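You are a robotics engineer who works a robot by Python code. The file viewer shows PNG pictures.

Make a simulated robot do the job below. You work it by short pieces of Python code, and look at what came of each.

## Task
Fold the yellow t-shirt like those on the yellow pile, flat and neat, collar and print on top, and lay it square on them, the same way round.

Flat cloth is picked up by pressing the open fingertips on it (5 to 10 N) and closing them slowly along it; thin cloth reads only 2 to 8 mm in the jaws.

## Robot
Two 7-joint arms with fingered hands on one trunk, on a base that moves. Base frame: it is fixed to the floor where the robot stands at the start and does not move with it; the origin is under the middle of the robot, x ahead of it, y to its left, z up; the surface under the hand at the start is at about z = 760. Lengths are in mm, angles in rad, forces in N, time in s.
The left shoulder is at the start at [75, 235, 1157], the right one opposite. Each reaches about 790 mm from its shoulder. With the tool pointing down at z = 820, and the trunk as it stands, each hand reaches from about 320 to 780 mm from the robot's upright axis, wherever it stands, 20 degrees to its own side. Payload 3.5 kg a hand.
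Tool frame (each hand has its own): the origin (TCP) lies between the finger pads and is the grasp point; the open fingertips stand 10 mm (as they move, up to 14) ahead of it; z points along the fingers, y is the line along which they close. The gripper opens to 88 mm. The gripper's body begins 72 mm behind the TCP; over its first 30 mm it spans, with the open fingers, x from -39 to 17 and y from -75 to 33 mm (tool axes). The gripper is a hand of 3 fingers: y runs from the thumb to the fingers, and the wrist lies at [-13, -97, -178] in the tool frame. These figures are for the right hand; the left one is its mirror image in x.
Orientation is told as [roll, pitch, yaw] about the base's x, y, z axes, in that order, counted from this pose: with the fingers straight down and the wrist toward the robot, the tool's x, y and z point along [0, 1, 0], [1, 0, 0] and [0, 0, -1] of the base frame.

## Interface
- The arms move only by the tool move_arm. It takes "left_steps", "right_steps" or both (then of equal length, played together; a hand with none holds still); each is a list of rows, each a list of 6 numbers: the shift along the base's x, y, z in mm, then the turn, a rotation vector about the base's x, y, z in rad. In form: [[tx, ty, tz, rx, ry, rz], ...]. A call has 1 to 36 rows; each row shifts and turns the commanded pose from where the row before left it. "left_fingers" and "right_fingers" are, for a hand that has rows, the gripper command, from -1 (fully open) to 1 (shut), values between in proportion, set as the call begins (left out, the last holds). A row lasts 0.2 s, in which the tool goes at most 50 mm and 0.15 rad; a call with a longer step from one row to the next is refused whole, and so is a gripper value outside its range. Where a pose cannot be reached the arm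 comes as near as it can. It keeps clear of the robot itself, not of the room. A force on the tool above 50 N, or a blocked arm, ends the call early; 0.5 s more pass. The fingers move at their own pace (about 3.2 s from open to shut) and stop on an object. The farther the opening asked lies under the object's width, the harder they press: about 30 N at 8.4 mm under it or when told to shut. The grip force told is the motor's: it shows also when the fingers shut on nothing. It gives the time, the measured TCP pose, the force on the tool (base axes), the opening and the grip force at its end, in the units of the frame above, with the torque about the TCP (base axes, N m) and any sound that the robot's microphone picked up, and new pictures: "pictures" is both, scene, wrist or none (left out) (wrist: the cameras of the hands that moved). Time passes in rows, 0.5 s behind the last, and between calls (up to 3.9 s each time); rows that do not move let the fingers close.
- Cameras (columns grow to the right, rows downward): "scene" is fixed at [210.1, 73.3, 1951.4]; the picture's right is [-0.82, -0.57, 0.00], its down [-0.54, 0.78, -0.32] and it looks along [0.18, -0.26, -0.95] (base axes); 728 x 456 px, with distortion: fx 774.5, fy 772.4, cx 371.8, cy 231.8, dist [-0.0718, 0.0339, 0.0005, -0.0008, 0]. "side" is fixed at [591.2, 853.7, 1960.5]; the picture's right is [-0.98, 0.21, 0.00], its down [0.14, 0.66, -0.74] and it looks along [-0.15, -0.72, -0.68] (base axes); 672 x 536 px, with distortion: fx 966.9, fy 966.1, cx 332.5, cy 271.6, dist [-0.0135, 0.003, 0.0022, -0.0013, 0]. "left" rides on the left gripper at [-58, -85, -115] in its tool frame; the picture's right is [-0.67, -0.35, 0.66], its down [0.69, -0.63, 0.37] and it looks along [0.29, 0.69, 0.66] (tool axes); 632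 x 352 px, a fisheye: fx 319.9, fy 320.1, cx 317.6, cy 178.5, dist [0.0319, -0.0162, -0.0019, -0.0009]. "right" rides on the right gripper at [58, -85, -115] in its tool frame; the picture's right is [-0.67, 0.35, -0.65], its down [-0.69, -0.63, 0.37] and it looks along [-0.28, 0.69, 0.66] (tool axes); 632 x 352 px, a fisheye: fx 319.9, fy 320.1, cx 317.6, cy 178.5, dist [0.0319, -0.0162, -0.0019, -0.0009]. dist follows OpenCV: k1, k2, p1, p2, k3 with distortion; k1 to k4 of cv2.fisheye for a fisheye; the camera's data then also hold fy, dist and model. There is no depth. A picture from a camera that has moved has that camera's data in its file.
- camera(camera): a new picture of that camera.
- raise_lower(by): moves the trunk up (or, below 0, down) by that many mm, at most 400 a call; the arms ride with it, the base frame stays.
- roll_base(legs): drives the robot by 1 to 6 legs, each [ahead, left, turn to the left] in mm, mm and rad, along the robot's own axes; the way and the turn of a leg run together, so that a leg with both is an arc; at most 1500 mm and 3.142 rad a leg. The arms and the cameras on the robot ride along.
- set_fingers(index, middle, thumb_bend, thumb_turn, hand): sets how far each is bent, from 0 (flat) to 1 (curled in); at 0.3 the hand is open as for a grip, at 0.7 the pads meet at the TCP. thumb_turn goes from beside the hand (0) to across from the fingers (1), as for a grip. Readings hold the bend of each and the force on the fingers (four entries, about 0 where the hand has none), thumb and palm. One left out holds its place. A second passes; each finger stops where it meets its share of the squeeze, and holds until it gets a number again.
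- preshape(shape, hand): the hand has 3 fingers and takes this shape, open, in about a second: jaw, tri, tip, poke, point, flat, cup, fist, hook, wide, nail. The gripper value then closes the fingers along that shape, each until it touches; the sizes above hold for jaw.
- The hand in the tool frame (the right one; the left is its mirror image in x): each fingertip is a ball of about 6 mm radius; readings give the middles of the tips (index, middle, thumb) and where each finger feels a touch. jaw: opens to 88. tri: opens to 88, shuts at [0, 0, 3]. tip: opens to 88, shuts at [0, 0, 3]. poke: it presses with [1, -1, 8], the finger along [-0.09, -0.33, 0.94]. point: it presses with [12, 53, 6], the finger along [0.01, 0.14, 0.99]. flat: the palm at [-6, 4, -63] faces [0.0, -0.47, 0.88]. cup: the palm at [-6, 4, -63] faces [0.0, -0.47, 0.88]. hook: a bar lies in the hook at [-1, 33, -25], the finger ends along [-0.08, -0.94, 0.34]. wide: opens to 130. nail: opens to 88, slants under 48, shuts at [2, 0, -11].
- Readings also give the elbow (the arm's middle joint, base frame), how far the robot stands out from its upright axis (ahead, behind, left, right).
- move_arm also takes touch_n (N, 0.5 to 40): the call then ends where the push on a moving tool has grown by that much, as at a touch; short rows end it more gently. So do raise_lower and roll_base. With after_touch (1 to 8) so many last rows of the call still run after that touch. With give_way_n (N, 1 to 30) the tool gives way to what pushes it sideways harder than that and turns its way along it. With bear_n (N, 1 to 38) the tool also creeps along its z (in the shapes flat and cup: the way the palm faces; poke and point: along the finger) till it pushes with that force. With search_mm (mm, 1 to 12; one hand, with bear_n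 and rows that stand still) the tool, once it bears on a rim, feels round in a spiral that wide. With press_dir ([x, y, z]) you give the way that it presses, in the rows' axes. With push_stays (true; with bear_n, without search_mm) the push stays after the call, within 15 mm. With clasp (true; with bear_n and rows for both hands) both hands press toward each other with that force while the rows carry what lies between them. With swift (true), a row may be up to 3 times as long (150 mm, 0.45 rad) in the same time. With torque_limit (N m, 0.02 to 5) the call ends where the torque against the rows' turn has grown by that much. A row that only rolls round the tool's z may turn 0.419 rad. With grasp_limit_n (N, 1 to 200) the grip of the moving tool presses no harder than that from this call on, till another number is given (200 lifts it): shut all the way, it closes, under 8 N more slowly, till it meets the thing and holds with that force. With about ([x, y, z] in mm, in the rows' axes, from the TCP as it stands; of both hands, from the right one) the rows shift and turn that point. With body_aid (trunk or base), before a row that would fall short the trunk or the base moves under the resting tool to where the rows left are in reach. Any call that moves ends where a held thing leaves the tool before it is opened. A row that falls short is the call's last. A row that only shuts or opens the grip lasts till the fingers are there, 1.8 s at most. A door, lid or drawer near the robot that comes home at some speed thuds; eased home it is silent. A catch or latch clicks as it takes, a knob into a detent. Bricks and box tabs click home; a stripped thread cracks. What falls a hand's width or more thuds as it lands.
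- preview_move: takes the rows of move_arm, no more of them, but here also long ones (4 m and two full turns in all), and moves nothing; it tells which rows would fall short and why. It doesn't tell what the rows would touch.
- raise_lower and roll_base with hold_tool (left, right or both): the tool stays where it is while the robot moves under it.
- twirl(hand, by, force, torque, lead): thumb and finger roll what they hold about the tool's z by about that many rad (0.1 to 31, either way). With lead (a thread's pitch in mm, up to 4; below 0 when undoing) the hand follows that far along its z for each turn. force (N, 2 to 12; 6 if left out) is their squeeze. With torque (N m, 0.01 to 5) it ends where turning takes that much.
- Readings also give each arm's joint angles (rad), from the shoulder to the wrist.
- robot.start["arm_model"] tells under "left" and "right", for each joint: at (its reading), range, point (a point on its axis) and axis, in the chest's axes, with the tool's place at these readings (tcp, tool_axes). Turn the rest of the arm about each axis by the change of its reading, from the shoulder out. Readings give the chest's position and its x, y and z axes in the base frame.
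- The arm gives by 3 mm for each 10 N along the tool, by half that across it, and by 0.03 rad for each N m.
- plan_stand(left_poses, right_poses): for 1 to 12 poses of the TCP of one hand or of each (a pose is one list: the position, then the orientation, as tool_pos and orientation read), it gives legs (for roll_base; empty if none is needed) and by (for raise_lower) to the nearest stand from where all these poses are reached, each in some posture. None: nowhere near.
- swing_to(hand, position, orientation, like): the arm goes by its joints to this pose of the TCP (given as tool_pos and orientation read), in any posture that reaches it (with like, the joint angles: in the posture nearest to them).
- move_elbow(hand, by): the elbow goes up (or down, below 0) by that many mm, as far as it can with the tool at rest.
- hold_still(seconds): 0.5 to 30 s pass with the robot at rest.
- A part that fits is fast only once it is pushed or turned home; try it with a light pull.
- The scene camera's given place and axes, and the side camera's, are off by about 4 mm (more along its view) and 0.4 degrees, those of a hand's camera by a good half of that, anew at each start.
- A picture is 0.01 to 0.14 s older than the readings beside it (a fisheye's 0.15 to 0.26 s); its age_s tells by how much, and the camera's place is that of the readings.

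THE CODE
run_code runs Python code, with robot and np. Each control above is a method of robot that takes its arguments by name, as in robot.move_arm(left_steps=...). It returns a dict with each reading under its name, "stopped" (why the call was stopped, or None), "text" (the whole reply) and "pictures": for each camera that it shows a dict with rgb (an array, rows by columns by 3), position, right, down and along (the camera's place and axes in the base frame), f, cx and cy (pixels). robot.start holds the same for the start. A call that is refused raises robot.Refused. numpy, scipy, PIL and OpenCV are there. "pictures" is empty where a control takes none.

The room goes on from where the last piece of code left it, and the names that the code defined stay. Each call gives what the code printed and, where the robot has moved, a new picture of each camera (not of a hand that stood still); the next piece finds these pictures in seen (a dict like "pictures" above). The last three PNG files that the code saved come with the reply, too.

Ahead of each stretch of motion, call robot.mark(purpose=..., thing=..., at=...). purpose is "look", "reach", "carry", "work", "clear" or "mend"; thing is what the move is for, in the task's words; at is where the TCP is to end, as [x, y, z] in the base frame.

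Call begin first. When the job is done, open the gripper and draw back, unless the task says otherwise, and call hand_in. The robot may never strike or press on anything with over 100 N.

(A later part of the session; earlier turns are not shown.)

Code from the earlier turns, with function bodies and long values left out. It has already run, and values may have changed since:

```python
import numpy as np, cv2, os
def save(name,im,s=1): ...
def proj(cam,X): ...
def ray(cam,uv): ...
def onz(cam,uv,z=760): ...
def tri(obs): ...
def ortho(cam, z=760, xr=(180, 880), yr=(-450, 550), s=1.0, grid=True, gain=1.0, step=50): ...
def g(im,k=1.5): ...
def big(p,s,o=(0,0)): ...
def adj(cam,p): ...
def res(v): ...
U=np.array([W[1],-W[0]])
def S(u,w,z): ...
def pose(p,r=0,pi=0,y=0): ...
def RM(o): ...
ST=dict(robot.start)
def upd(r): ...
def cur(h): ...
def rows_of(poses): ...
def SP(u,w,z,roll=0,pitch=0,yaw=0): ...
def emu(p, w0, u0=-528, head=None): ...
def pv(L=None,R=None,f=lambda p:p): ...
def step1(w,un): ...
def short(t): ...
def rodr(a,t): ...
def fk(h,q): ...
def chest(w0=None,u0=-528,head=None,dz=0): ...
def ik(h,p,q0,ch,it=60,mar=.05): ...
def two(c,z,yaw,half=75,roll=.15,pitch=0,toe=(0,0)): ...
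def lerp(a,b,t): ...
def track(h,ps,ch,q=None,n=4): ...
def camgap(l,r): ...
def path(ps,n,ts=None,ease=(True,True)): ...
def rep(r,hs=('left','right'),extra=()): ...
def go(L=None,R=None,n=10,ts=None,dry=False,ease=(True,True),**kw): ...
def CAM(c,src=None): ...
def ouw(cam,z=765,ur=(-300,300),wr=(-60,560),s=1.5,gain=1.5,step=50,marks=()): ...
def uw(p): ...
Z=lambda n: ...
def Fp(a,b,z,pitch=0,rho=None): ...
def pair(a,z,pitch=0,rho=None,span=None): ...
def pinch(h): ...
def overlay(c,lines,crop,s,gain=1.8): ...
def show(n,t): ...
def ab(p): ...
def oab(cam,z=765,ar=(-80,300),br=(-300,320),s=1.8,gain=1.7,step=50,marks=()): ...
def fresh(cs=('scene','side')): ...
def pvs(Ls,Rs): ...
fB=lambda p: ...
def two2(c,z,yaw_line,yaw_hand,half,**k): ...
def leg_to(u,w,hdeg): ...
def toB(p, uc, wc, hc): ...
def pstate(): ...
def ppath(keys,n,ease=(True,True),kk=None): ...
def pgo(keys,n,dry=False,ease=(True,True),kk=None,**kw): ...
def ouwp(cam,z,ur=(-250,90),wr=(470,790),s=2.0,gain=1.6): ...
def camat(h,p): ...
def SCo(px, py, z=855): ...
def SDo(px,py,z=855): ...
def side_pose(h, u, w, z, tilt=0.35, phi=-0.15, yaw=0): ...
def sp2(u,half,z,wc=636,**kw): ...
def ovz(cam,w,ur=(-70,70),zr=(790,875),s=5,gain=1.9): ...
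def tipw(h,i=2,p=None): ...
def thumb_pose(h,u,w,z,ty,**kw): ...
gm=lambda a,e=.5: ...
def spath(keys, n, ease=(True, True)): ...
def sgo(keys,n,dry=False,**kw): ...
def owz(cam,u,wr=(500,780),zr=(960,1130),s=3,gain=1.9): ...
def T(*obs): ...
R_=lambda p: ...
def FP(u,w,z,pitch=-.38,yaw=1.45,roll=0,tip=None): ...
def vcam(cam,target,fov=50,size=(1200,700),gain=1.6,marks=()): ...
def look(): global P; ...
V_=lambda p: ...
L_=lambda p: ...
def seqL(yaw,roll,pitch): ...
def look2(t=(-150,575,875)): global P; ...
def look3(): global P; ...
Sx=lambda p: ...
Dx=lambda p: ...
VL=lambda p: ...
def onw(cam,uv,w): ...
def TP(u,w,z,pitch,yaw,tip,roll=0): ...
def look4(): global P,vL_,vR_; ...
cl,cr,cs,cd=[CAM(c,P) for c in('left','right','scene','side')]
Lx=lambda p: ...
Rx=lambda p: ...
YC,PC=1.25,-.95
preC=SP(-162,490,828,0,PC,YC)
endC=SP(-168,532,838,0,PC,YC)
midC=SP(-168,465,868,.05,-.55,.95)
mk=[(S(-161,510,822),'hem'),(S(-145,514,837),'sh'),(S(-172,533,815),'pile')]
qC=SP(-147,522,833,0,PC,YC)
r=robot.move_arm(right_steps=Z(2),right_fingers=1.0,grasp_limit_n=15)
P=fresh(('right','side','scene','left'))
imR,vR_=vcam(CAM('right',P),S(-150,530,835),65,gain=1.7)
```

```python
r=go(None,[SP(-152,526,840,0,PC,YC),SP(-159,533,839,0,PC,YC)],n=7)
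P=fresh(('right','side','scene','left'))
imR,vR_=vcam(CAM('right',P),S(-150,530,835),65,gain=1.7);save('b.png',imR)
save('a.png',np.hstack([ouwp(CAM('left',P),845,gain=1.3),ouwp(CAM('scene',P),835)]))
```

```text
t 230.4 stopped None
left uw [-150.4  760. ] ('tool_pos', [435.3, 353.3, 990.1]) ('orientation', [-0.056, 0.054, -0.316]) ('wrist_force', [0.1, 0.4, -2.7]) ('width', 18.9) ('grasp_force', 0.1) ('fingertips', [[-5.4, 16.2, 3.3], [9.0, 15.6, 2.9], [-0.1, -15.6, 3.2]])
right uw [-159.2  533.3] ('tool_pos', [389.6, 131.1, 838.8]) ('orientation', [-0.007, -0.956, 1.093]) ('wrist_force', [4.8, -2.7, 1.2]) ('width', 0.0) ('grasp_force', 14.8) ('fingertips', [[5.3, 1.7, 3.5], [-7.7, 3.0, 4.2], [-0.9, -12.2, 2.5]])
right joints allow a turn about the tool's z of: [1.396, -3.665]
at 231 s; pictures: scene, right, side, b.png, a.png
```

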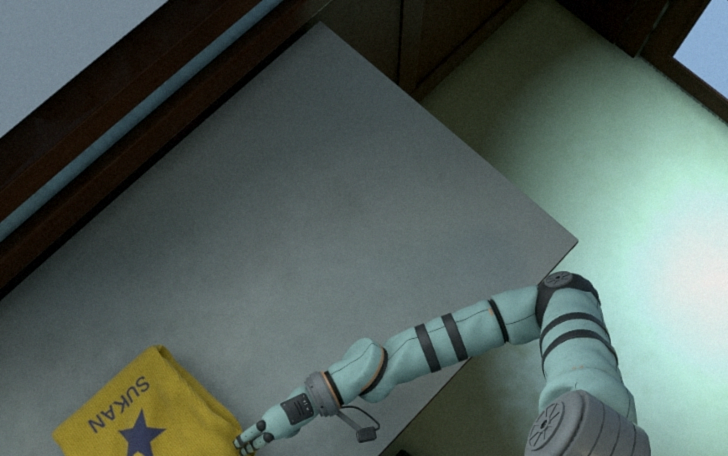

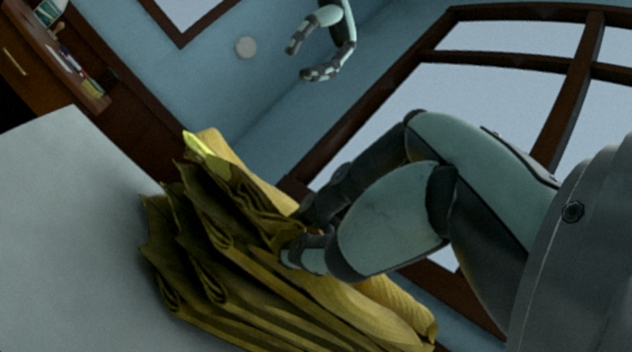

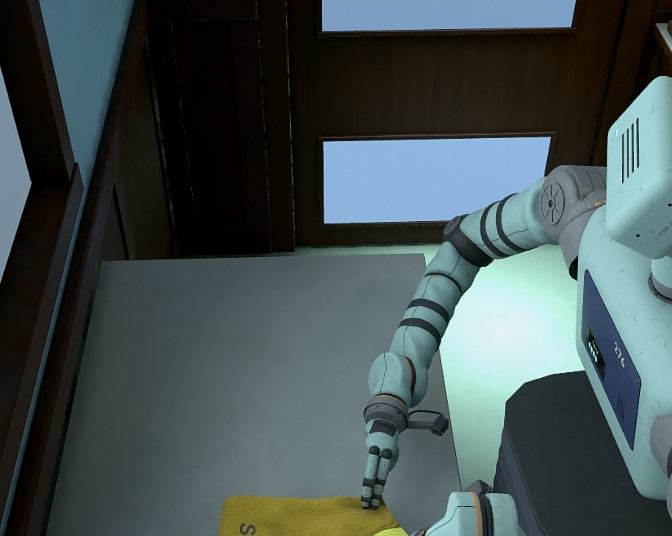

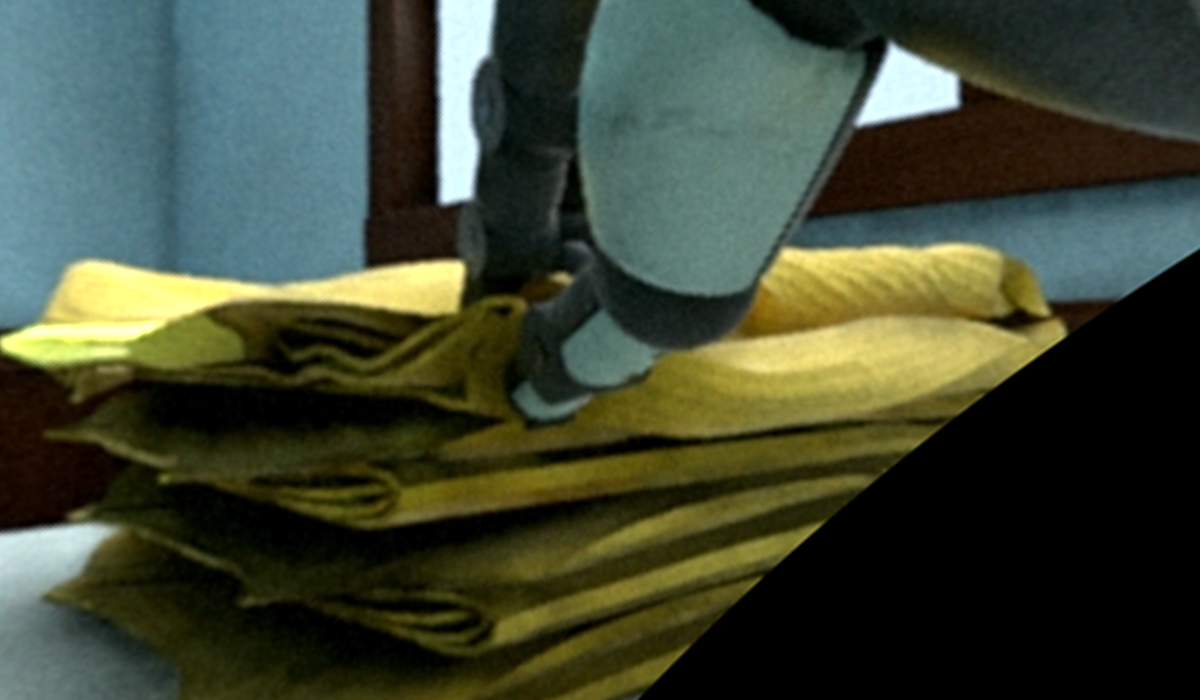

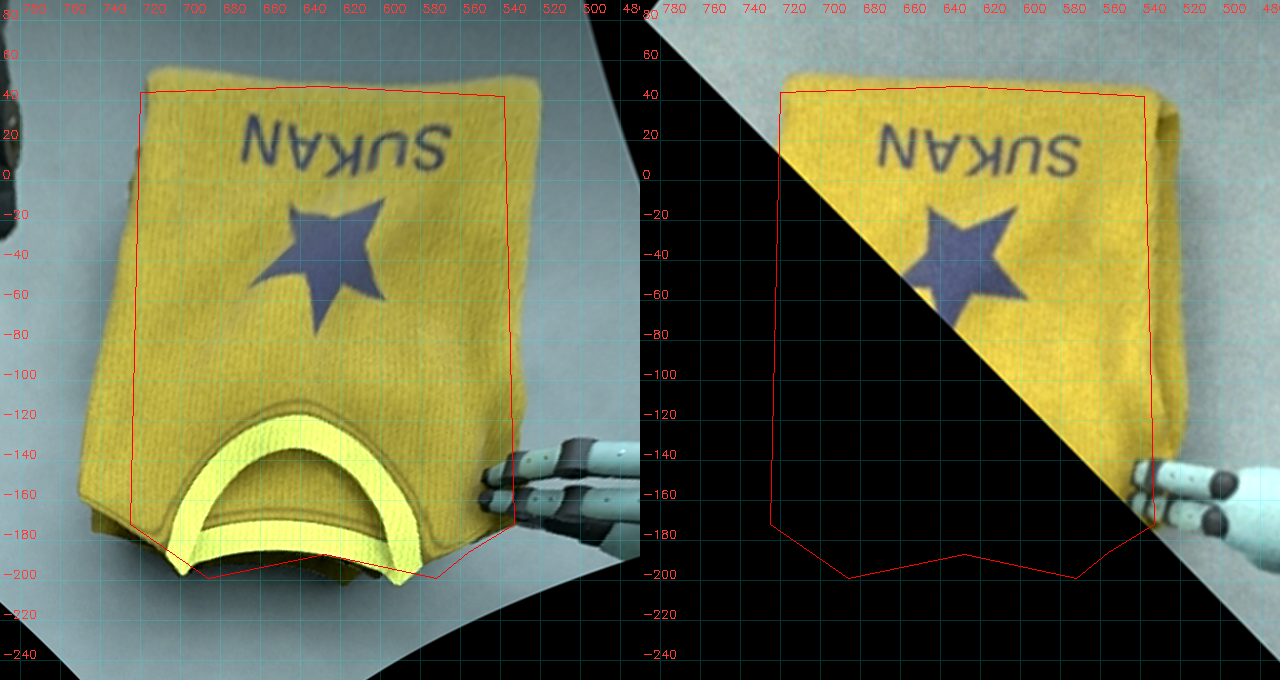

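```python
YD,PD=-1.35,-.95
preD=SP(-158,775,856,0,PD,YD);midD=SP(-160,785,915,0,-.5,-.85)
robot.mark(purpose="mend",thing="near left corner of the folded yellow t-shirt",at=[float(x) for x in S(-148,735,856)])
go([midD,preD],None,n=15,dry=True)
r=go([midD,preD],None,n=15,left_fingers=0.2)
P0=P;P=fresh(('right','side','scene','left'))
for i in range(3):print(uw(tipw('left',i)).round(1),tipw('left',i)[2].round(1))
imL,vL_=vcam(CAM('left',P),S(-150,735,840),55,gain=1.6);save('a.png',imL)
save('b.png',g(P0['left']['rgb'][150:310,400:600],1.4),6)
```

```text
{'left_steps': (np.float64(11.8), np.float64(0.126))}
every row is in reach
left fingertips at the last pose, as now bent (base frame): [[426.0, 357.0, 867.0], [440.0, 358.0, 867.0], [430.0, 376.0, 841.0]]
t 233.9 stopped None
left uw [-158.2  775.2] ('tool_pos', [430.1, 369.6, 856.2]) ('orientation', [-0.009, -0.955, -1.497]) ('wrist_force', [1.0, -1.5, 1.1]) ('width', 32.5) ('grasp_force', 0.0) ('fingertips', [[-4.9, 22.3, 2.1], [8.4, 23.6, 3.4], [0.8, -24.3, 3.2]])
right uw [-159.4  533.4] ('tool_pos', [389.5, 131.2, 838.8]) ('orientation', [-0.007, -0.955, 1.093]) ('wrist_force', [4.5, -3.4, 2.2]) ('width', 0.0) ('grasp_force', 14.7) ('fingertips', [[5.3, 1.7, 3.5], [-7.7, 3.0, 4.2], [-0.9, -12.2, 2.5]])
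left joints allow a turn about the tool's z of: [0.349, -1.396]
[-159.6  759.9] 873.2
[-146.2  761.2] 873.5
[-160.2  786.5] 834.5
at 234 s; pictures: scene, left, side, a.png, b.png
```

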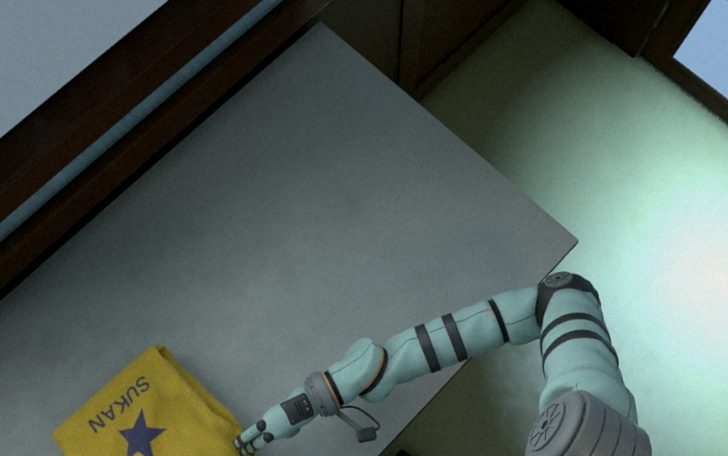

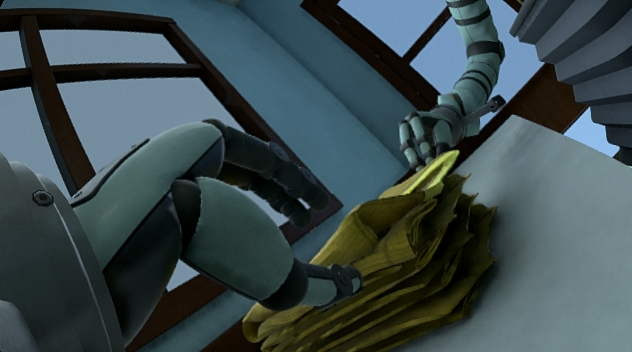

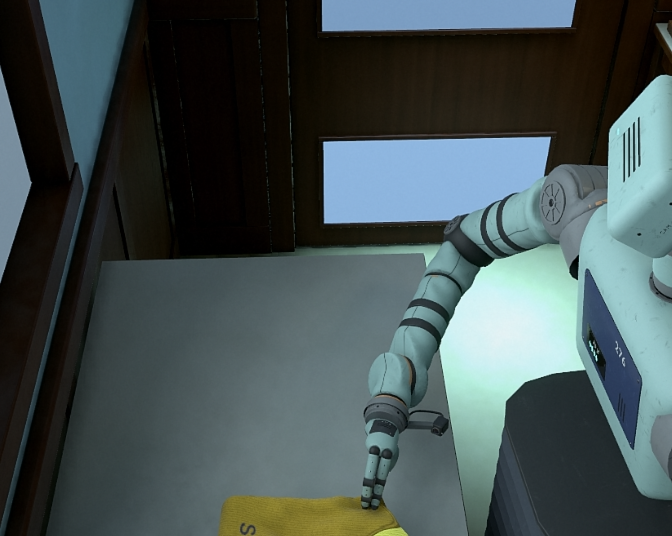

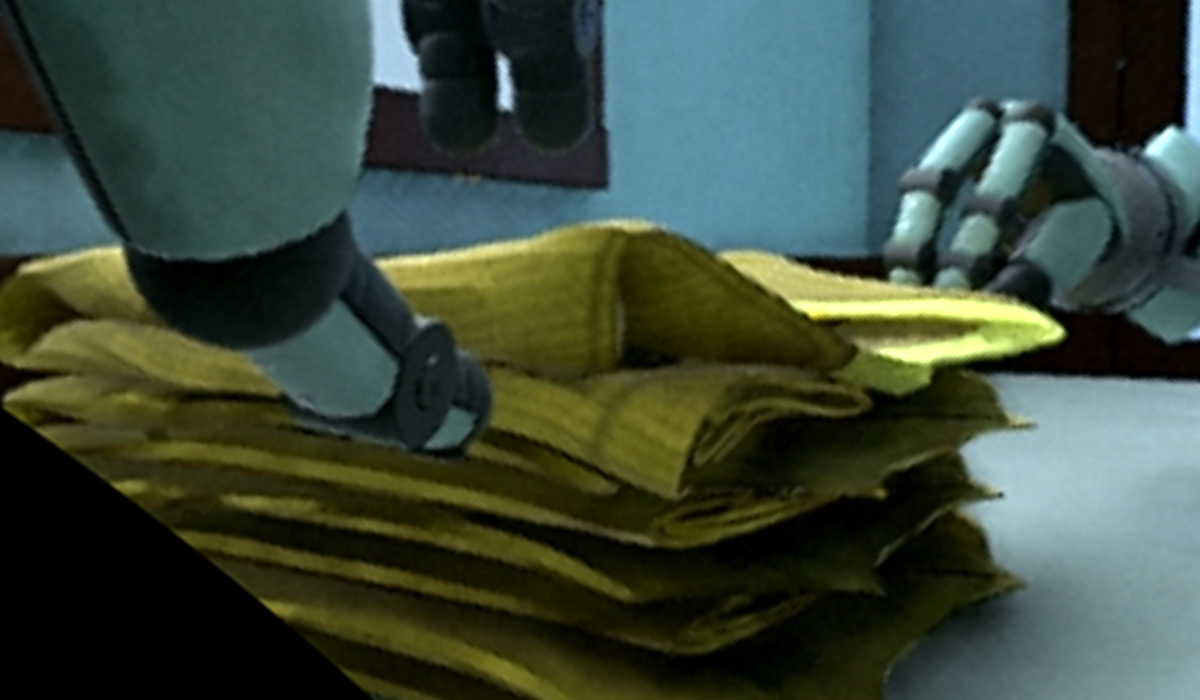

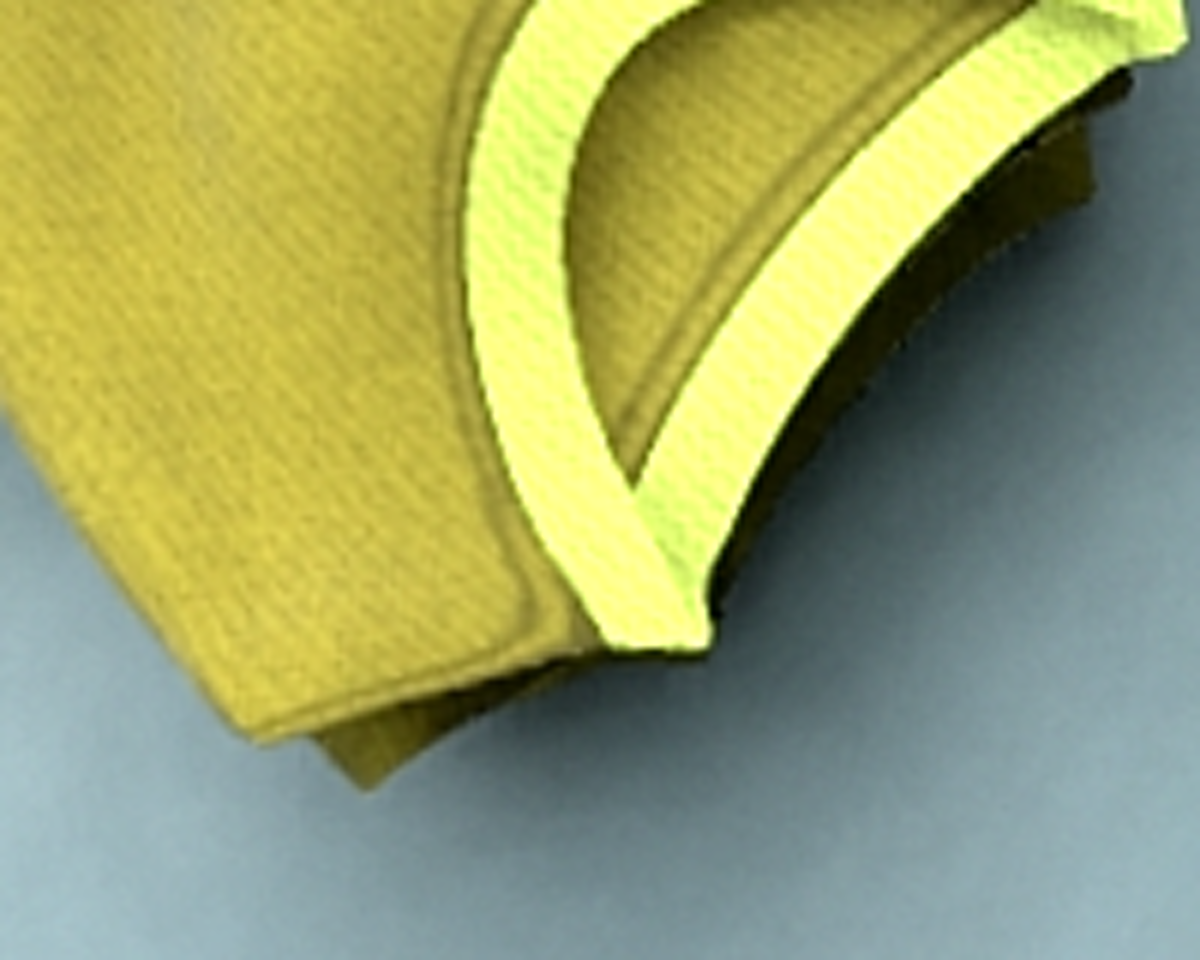

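```python
PD=-1.2;YD=-1.5
thL=[0.5,-29.5,3.]
Ls=[TP(-146,765,841,PD,YD,thL),TP(-144,740,841,PD,YD,thL),TP(-143,705,842,PD,YD,thL)]
go(Ls,None,n=13,dry=True)
r=go(Ls,None,n=13,left_fingers=-0.05)
P=fresh(('right','side','scene','left'))
for i in range(3):print(uw(tipw('left',i)).round(1),tipw('left',i)[2].round(1))
imL,vL_=vcam(CAM('left',P),S(-150,710,845),65,gain=1.6);save('a.png',imL)
imR,vR_=vcam(CAM('right',P),S(-170,620,845),45,gain=1.7);save('b.png',imR)
save('c.png',ouwp(CAM('scene',P),845))
```

```text
{'left_steps': (np.float64(13.6), np.float64(0.051))}
left hand would fall short: row 6, 7 (row 6: joint 5 at its end (1 is at the shoulder); short by 4.0 mm and 0.035 rad; another posture of the arm reaches the last pose; with body_aid the robot looks for a place from which the rows are in reach)
left fingertips at the last pose, as now bent (base frame): [[426.0, 279.0, 891.0], [440.0, 277.0, 892.0], [433.0, 295.0, 847.0]]
t 235.5 stopped None
left uw [-147.9  764.2] ('tool_pos', [438.5, 357.0, 866.1]) ('orientation', [-0.002, -1.133, -1.616]) ('wrist_force', [0.3, -2.0, 1.2]) ('width', 45.6) ('grasp_force', 0.0) ('fingertips', [[-5.8, 28.7, 2.3], [9.3, 28.9, 3.5], [0.2, -30.0, 2.8]])
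right uw [-159.3  533.1] ('tool_pos', [389.5, 130.9, 838.8]) ('orientation', [-0.007, -0.956, 1.093]) ('wrist_force', [4.8, -4.2, 4.5]) ('width', 0.0) ('grasp_force', 14.9) ('fingertips', [[5.3, 1.7, 3.5], [-7.7, 3.0, 4.2], [-0.9, -12.2, 2.5]])
left hand out of reach, approached as far as the arm can: row 6 (row 6: joint 5 at its end (1 is at the shoulder); short by 4.0 mm and 0.035 rad)
left joints allow a turn about the tool's z of: [0.0, -4.014]
[-152.   749.4] 891.1
[-136.8  750. ] 890.8
[-148.9  774.3] 837.7
at 236 s; pictures: scene, left, side, a.png, b.png, c.png
```

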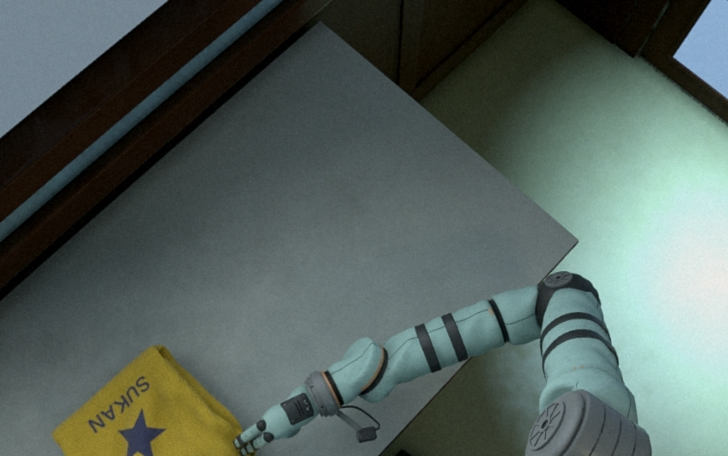

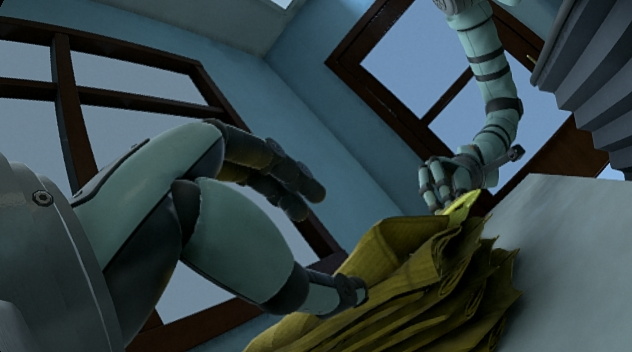

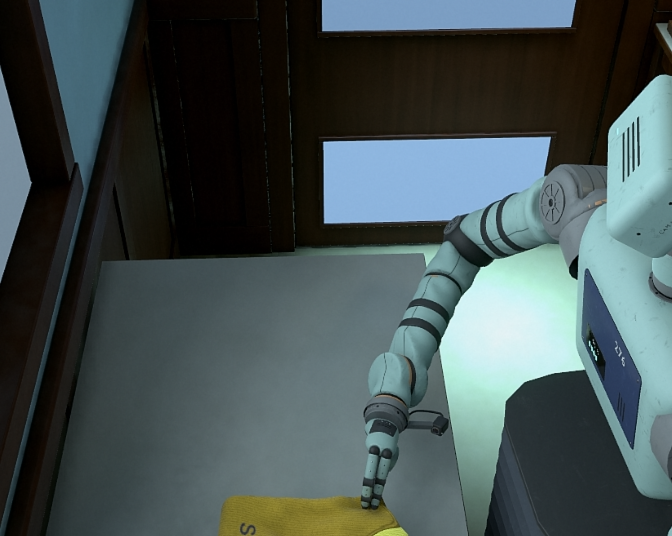

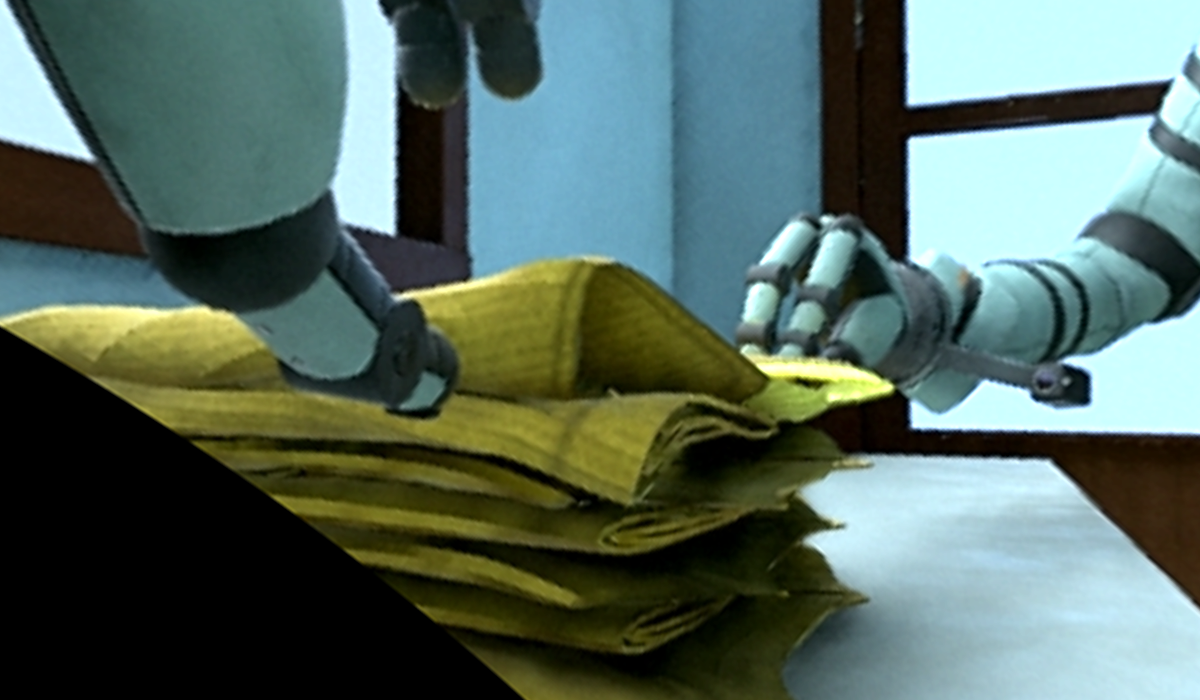

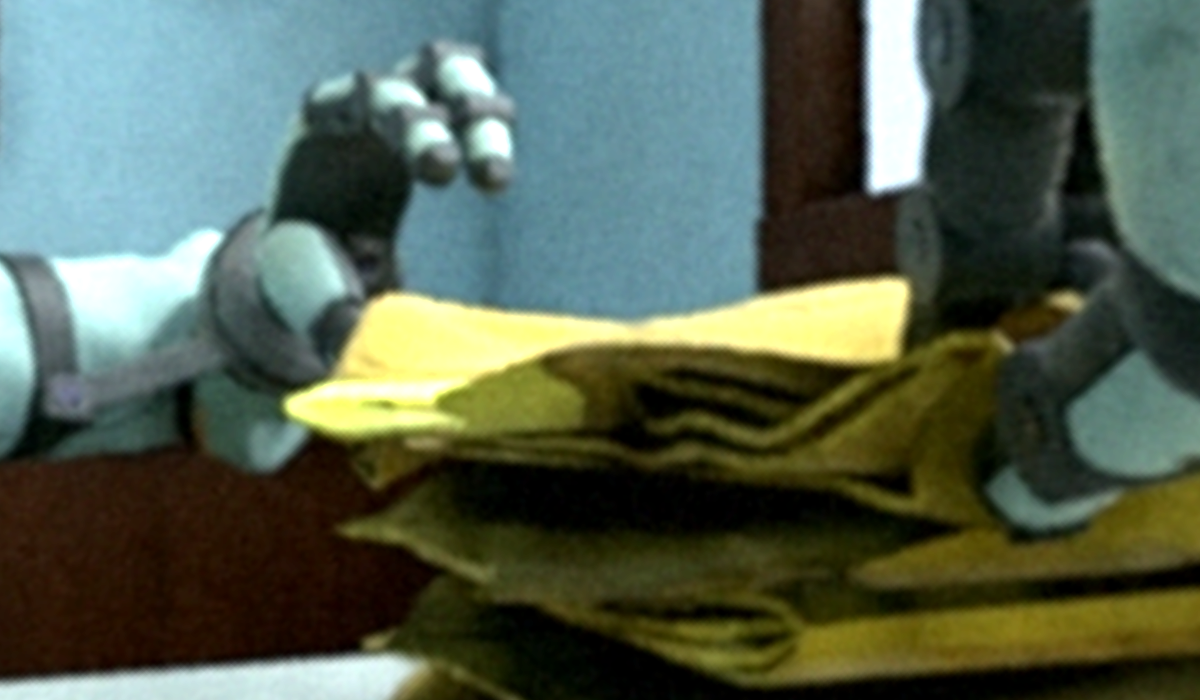

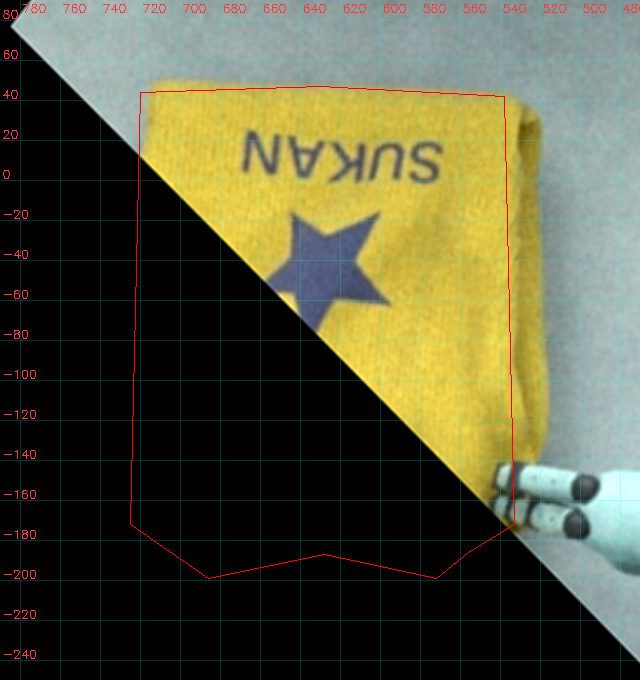

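```python
thL=ST['left_fingertips'][2]
for PD,YD,ro in ((-1.1,-1.35,0),(-1.05,-1.4,0),(-1.0,-1.35,0),(-1.1,-1.25,0),(-1.1,-1.4,.15),(-1.1,-1.4,-.15)):
    Ls=[TP(-146,762,841,PD,YD,thL,ro),TP(-144,740,841,PD,YD,thL,ro),TP(-143,695,842,PD,YD,thL,ro)]
    print(PD,YD,ro,robot.preview_move(left_steps=rows_of(path([cur('left')]+Ls,13)))['text'].split('\n')[0][:110])
print(ST['left_elbow'],ST['left_joint angles'])
```

```text
-1.1 -1.35 0 every row is in reach
-1.05 -1.4 0 every row is in reach
-1.0 -1.35 0 every row is in reach
-1.1 -1.25 0 every row is in reach
-1.1 -1.4 0.15 every row is in reach
-1.1 -1.4 -0.15 every row is in reach
[181.0, 485.0, 868.0] [0.365, 0.297, 0.365, 1.325, 2.859, -2.327, -0.597]
at 236 s; pictures: scene, side
```

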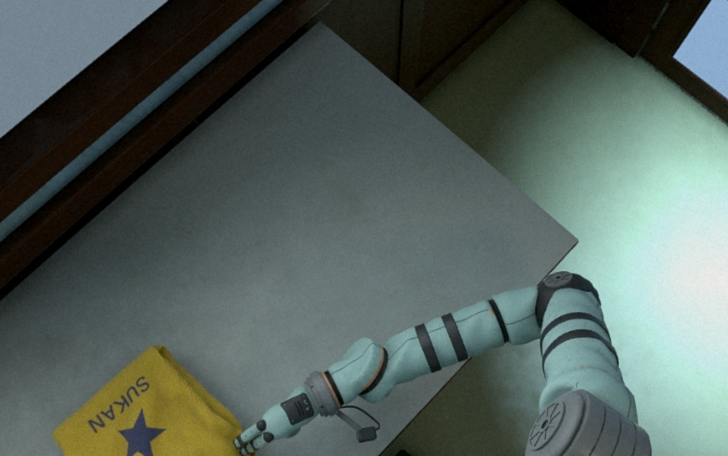

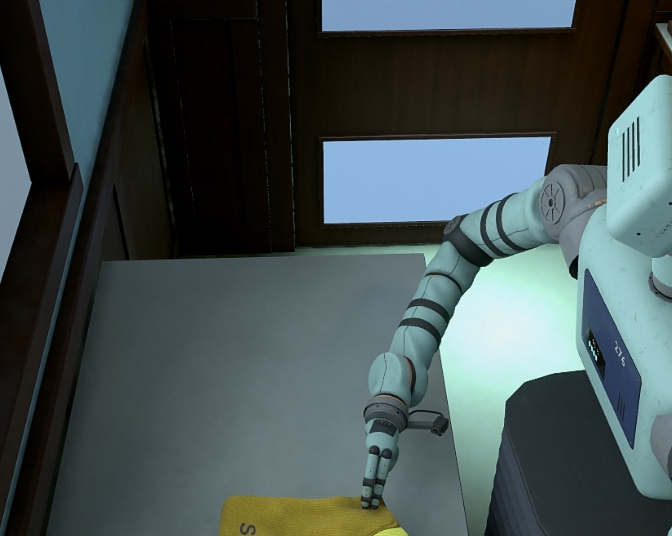

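```python
PD,YD=-1.1,-1.35
Ls=[TP(-146,762,841,PD,YD,thL),TP(-144,740,841,PD,YD,thL),TP(-143,708,842,PD,YD,thL)]
r=go(Ls,None,n=11)
def look5():
    global P,vL_,vR_
    P=fresh(('right','side','scene','left'))
    for i in range(3):print(uw(tipw('left',i)).round(1),tipw('left',i)[2].round(1))
    imL,vL_=vcam(CAM('left',P),S(-150,710,848),65,gain=1.6);save('a.png',imL)
    imR,vR_=vcam(CAM('right',P),S(-170,620,845),45,gain=1.7);save('b.png',imR)
    save('c.png',ouwp(CAM('scene',P),845))
look5()
```

```text
t 238.1 stopped None
left uw [-140.5  697.2] ('tool_pos', [434.9, 289.7, 870.5]) ('orientation', [-0.019, -1.101, -1.503]) ('wrist_force', [0.6, -0.9, 1.1]) ('width', 45.6) ('grasp_force', 0.0) ('fingertips', [[-5.8, 28.7, 2.3], [9.3, 28.9, 3.5], [0.2, -30.0, 2.8]])
right uw [-159.1  533.5] ('tool_pos', [389.8, 131.2, 838.8]) ('orientation', [-0.005, -0.957, 1.093]) ('wrist_force', [4.0, -2.8, 2.3]) ('width', 0.0) ('grasp_force', 15.3) ('fingertips', [[5.3, 1.7, 3.5], [-7.7, 3.0, 4.2], [-0.9, -12.2, 2.5]])
left joints allow a turn about the tool's z of: [0.698, -2.793]
[-142.7  681.3] 895.1
[-127.7  683.4] 894.6
[-142.9  708. ] 842.5
at 238 s; pictures: scene, left, side, a.png, b.png, c.png
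```

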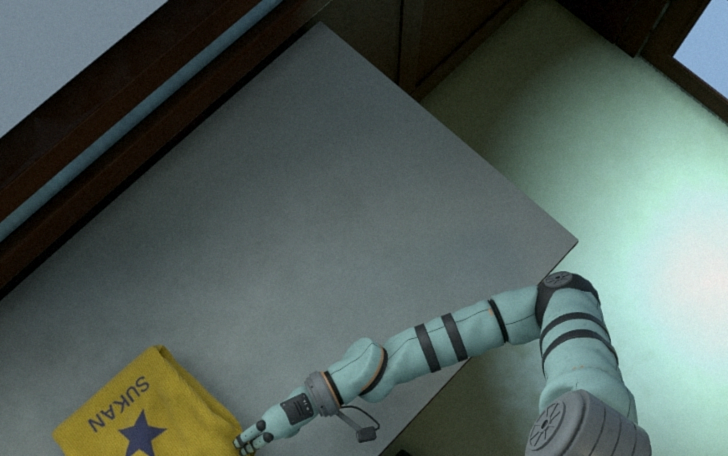

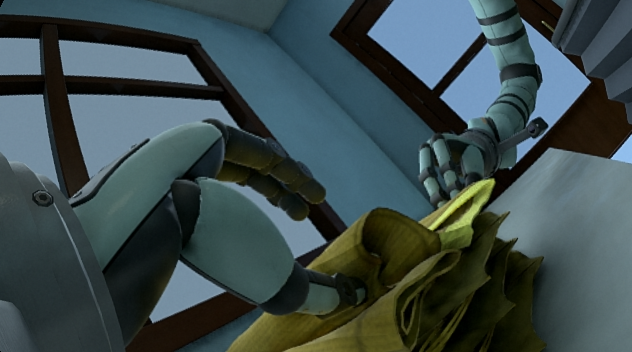

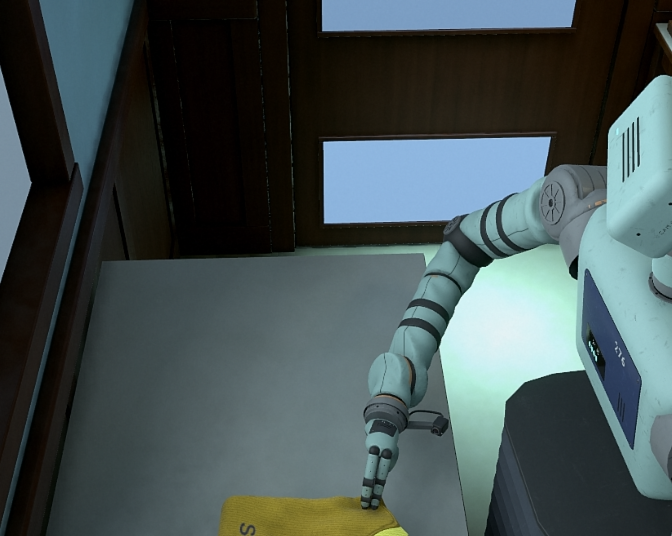

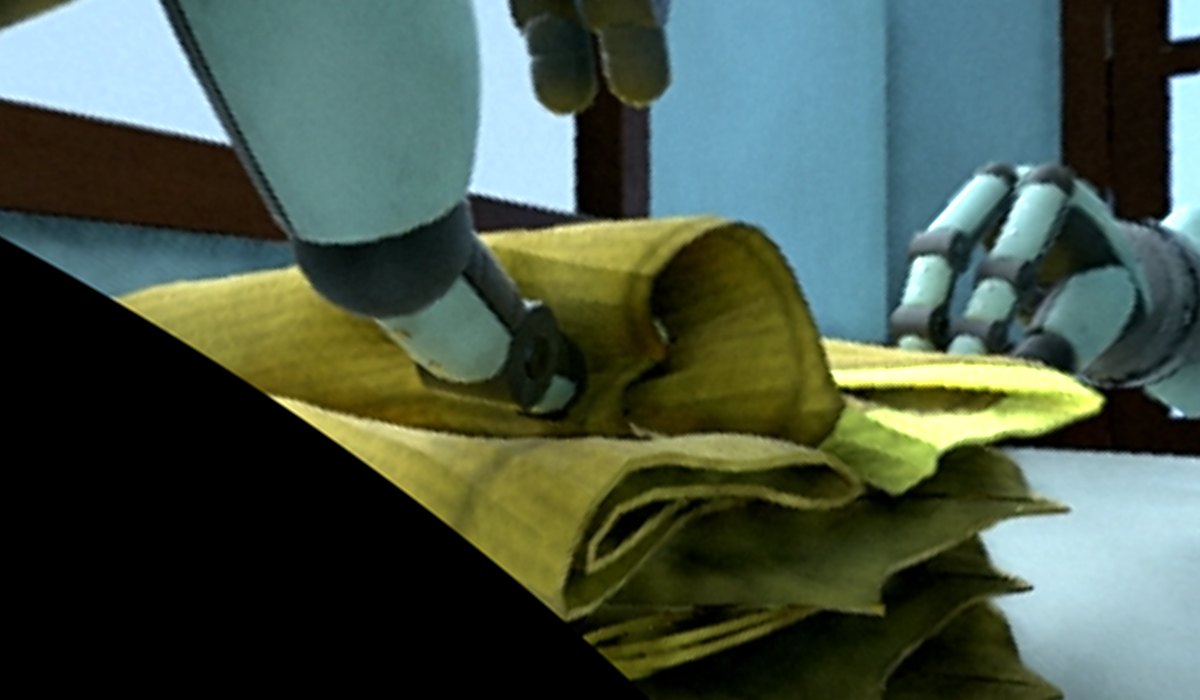

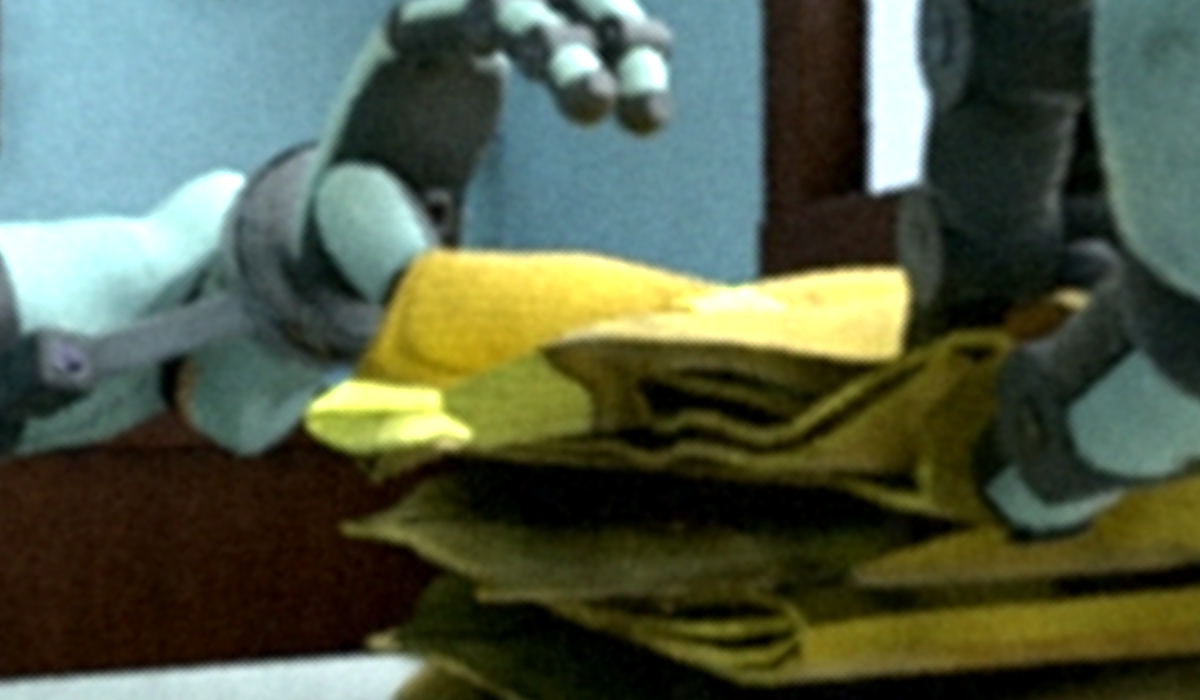

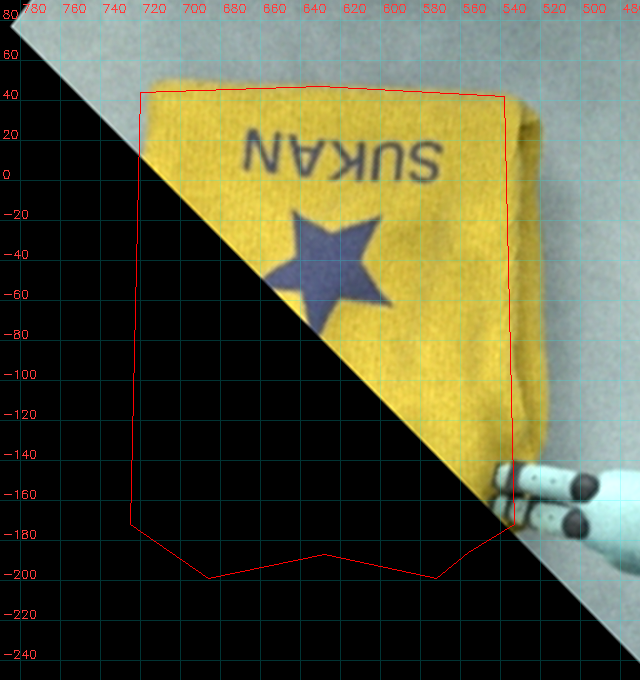

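```python
Lp=[cur('left'),TP(-139,705,841,PD,YD,thL),TP(-145,702,841,PD,YD,thL),TP(-139,699,841,PD,YD,thL),TP(-143,697,841,PD,YD,thL)]
out=path([Lp[-1],TP(-146,730,841,PD,YD,thL),TP(-152,772,843,PD,YD,thL)],9)
rows=rows_of(Lp)+Z(1)+rows_of(out)
t=robot.preview_move(left_steps=rows)['text'].split('\n')[0];print(t)
if 'every' in t:
    r=robot.move_arm(left_steps=rows);rep(r,hs=('left',));look5()
```

```text
every row is in reach
t 241.2 stopped None
left uw [-150.3  761.1] ('tool_pos', [435.6, 354.4, 871.3]) ('orientation', [-0.003, -1.098, -1.506]) ('wrist_force', [0.2, -1.6, 0.8]) ('width', 45.7) ('grasp_force', 0.0)
left joints allow a turn about the tool's z of: [0.175, -4.014]
[-152.6  745.1] 895.8
[-137.6  747.4] 895.4
[-152.7  772.1] 843.3
at 241 s; pictures: scene, left, side, a.png, b.png, c.png
```

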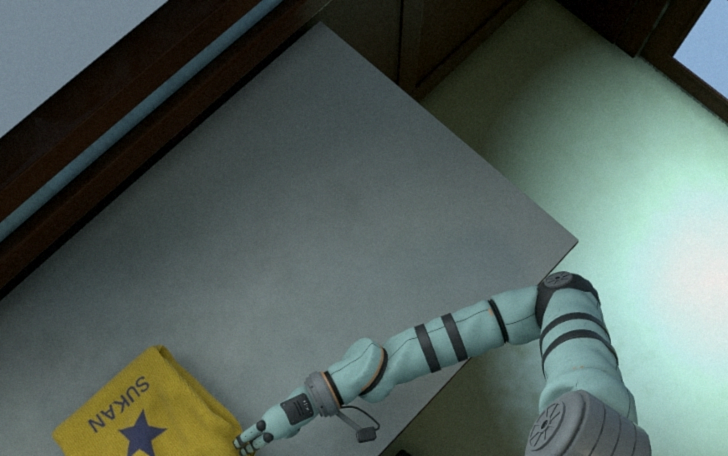

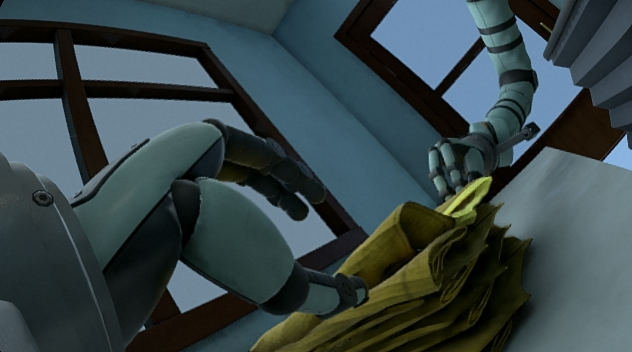

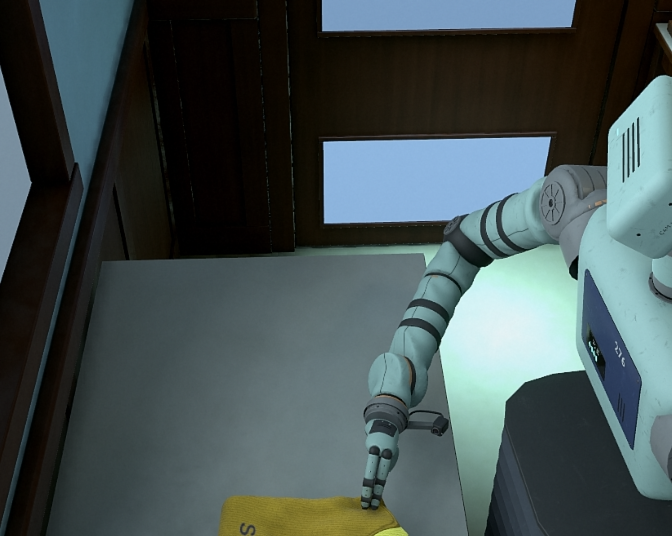

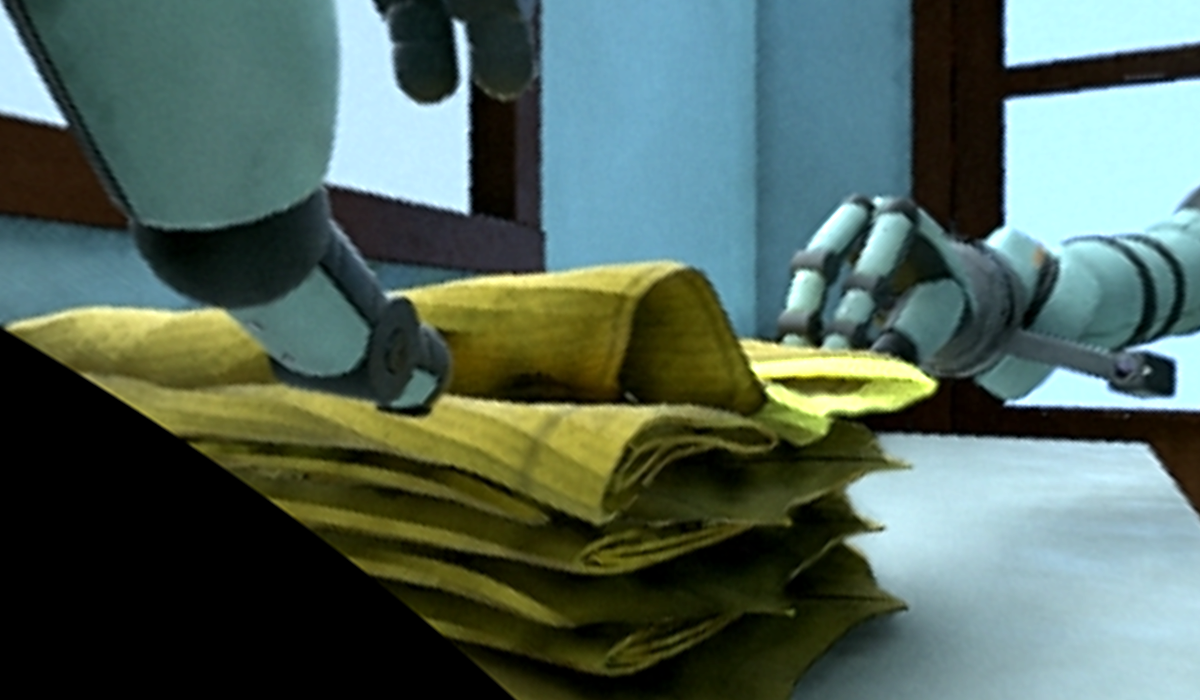

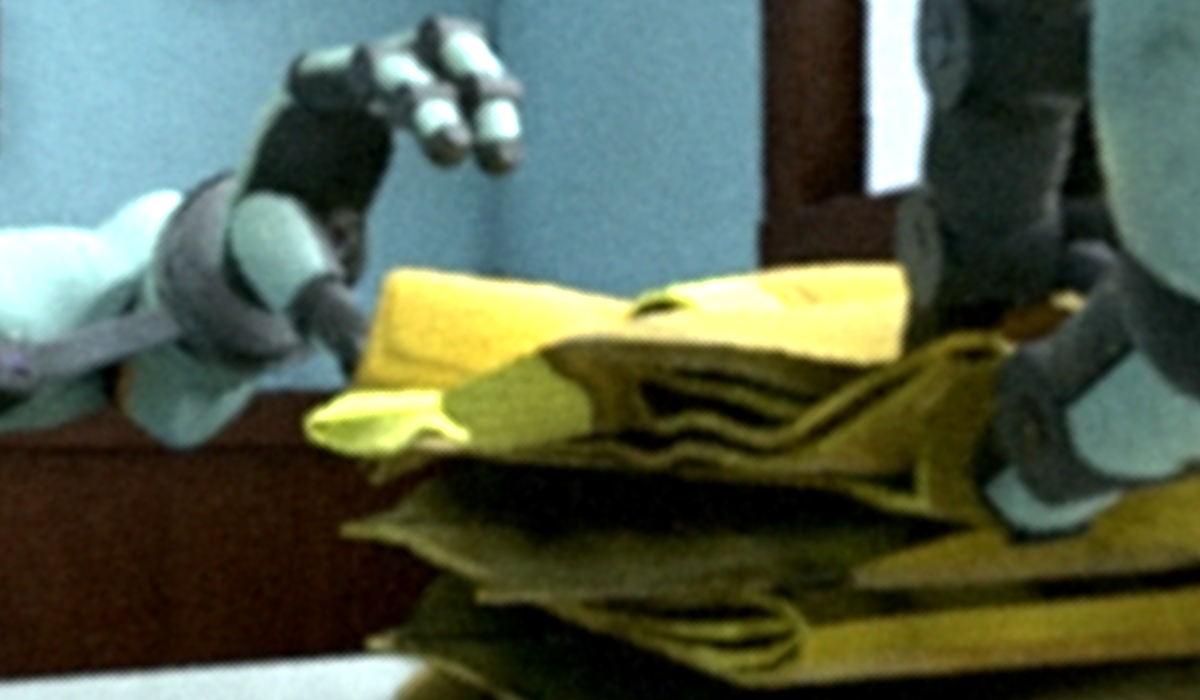

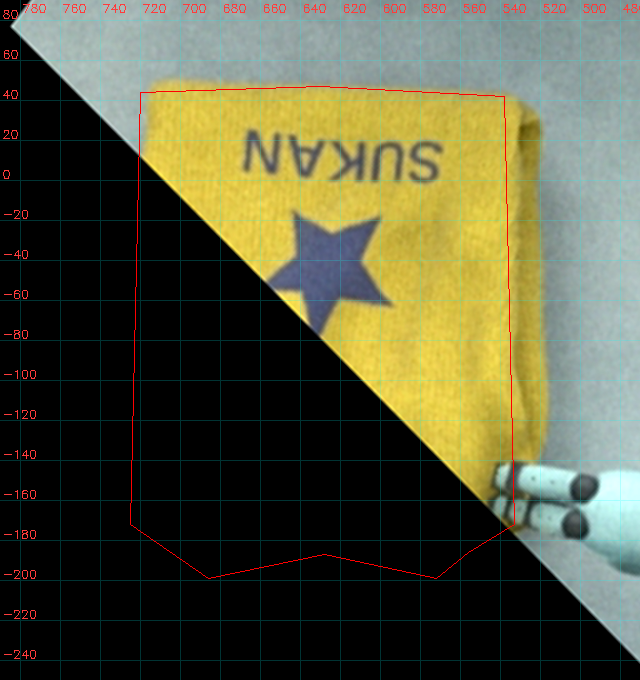

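```python
VL=lambda p:(vL_,np.array(p,float));VR=lambda p:(vR_,np.array(p,float))
print('loop top',T(VL((682,263)),VR((388,270))))
print('neck pt',T(VL((765,405)),VR((352,388))))
print('collar tip',T(VL((828,428)),VR((305,425))))
for n,p in (('foot',(618,398)),('loop outer',(632,305))):
    v=ray(vL_,np.array(p,float))[0];c=np.array(vL_['position'])
    print(n,[(uu,uw(c+v*((uu-uw(c)[0])/(v[:2]@U)))[1].round(0),(c+v*((uu-uw(c)[0])/(v[:2]@U)))[2].round(0)) for uu in (-150,-155,-160)])
for n,p in (('hem corner',(603,520)),('hem flap inner',(778,442))):
    v=ray(vL_,np.array(p,float))[0];c=np.array(vL_['position'])
    print(n,[(uu,uw(c+v*((uu-uw(c)[0])/(v[:2]@U)))[1].round(0),(c+v*((uu-uw(c)[0])/(v[:2]@U)))[2].round(0)) for uu in (-170,-175,-180,-185)])
```

```text
loop top (array([-174.2,  723.7]), np.float64(865.2), [1.2, 1.2])
neck pt (array([-185.7,  711. ]), np.float64(838.9), [1.4, 1.4])
collar tip (array([-196.5,  705.3]), np.float64(832.9), [0.1, 0.1])
foot [(-150, np.float64(701.0), np.float64(838.0)), (-155, np.float64(712.0), np.float64(838.0)), (-160, np.float64(722.0), np.float64(839.0))]
loop outer [(-150, np.float64(694.0), np.float64(858.0)), (-155, np.float64(705.0), np.float64(858.0)), (-160, np.float64(716.0), np.float64(857.0))]
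hem corner [(-170, np.float64(749.0), np.float64(820.0)), (-175, np.float64(759.0), np.float64(822.0)), (-180, np.float64(769.0), np.float64(824.0)), (-185, np.float64(779.0), np.float64(826.0))]
hem flap inner [(-170, np.float64(647.0), np.float64(824.0)), (-175, np.float64(664.0), np.float64(826.0)), (-180, np.float64(682.0), np.float64(828.0)), (-185, np.float64(699.0), np.float64(829.0))]
at 241 s; pictures: none, as the robot has not moved
```

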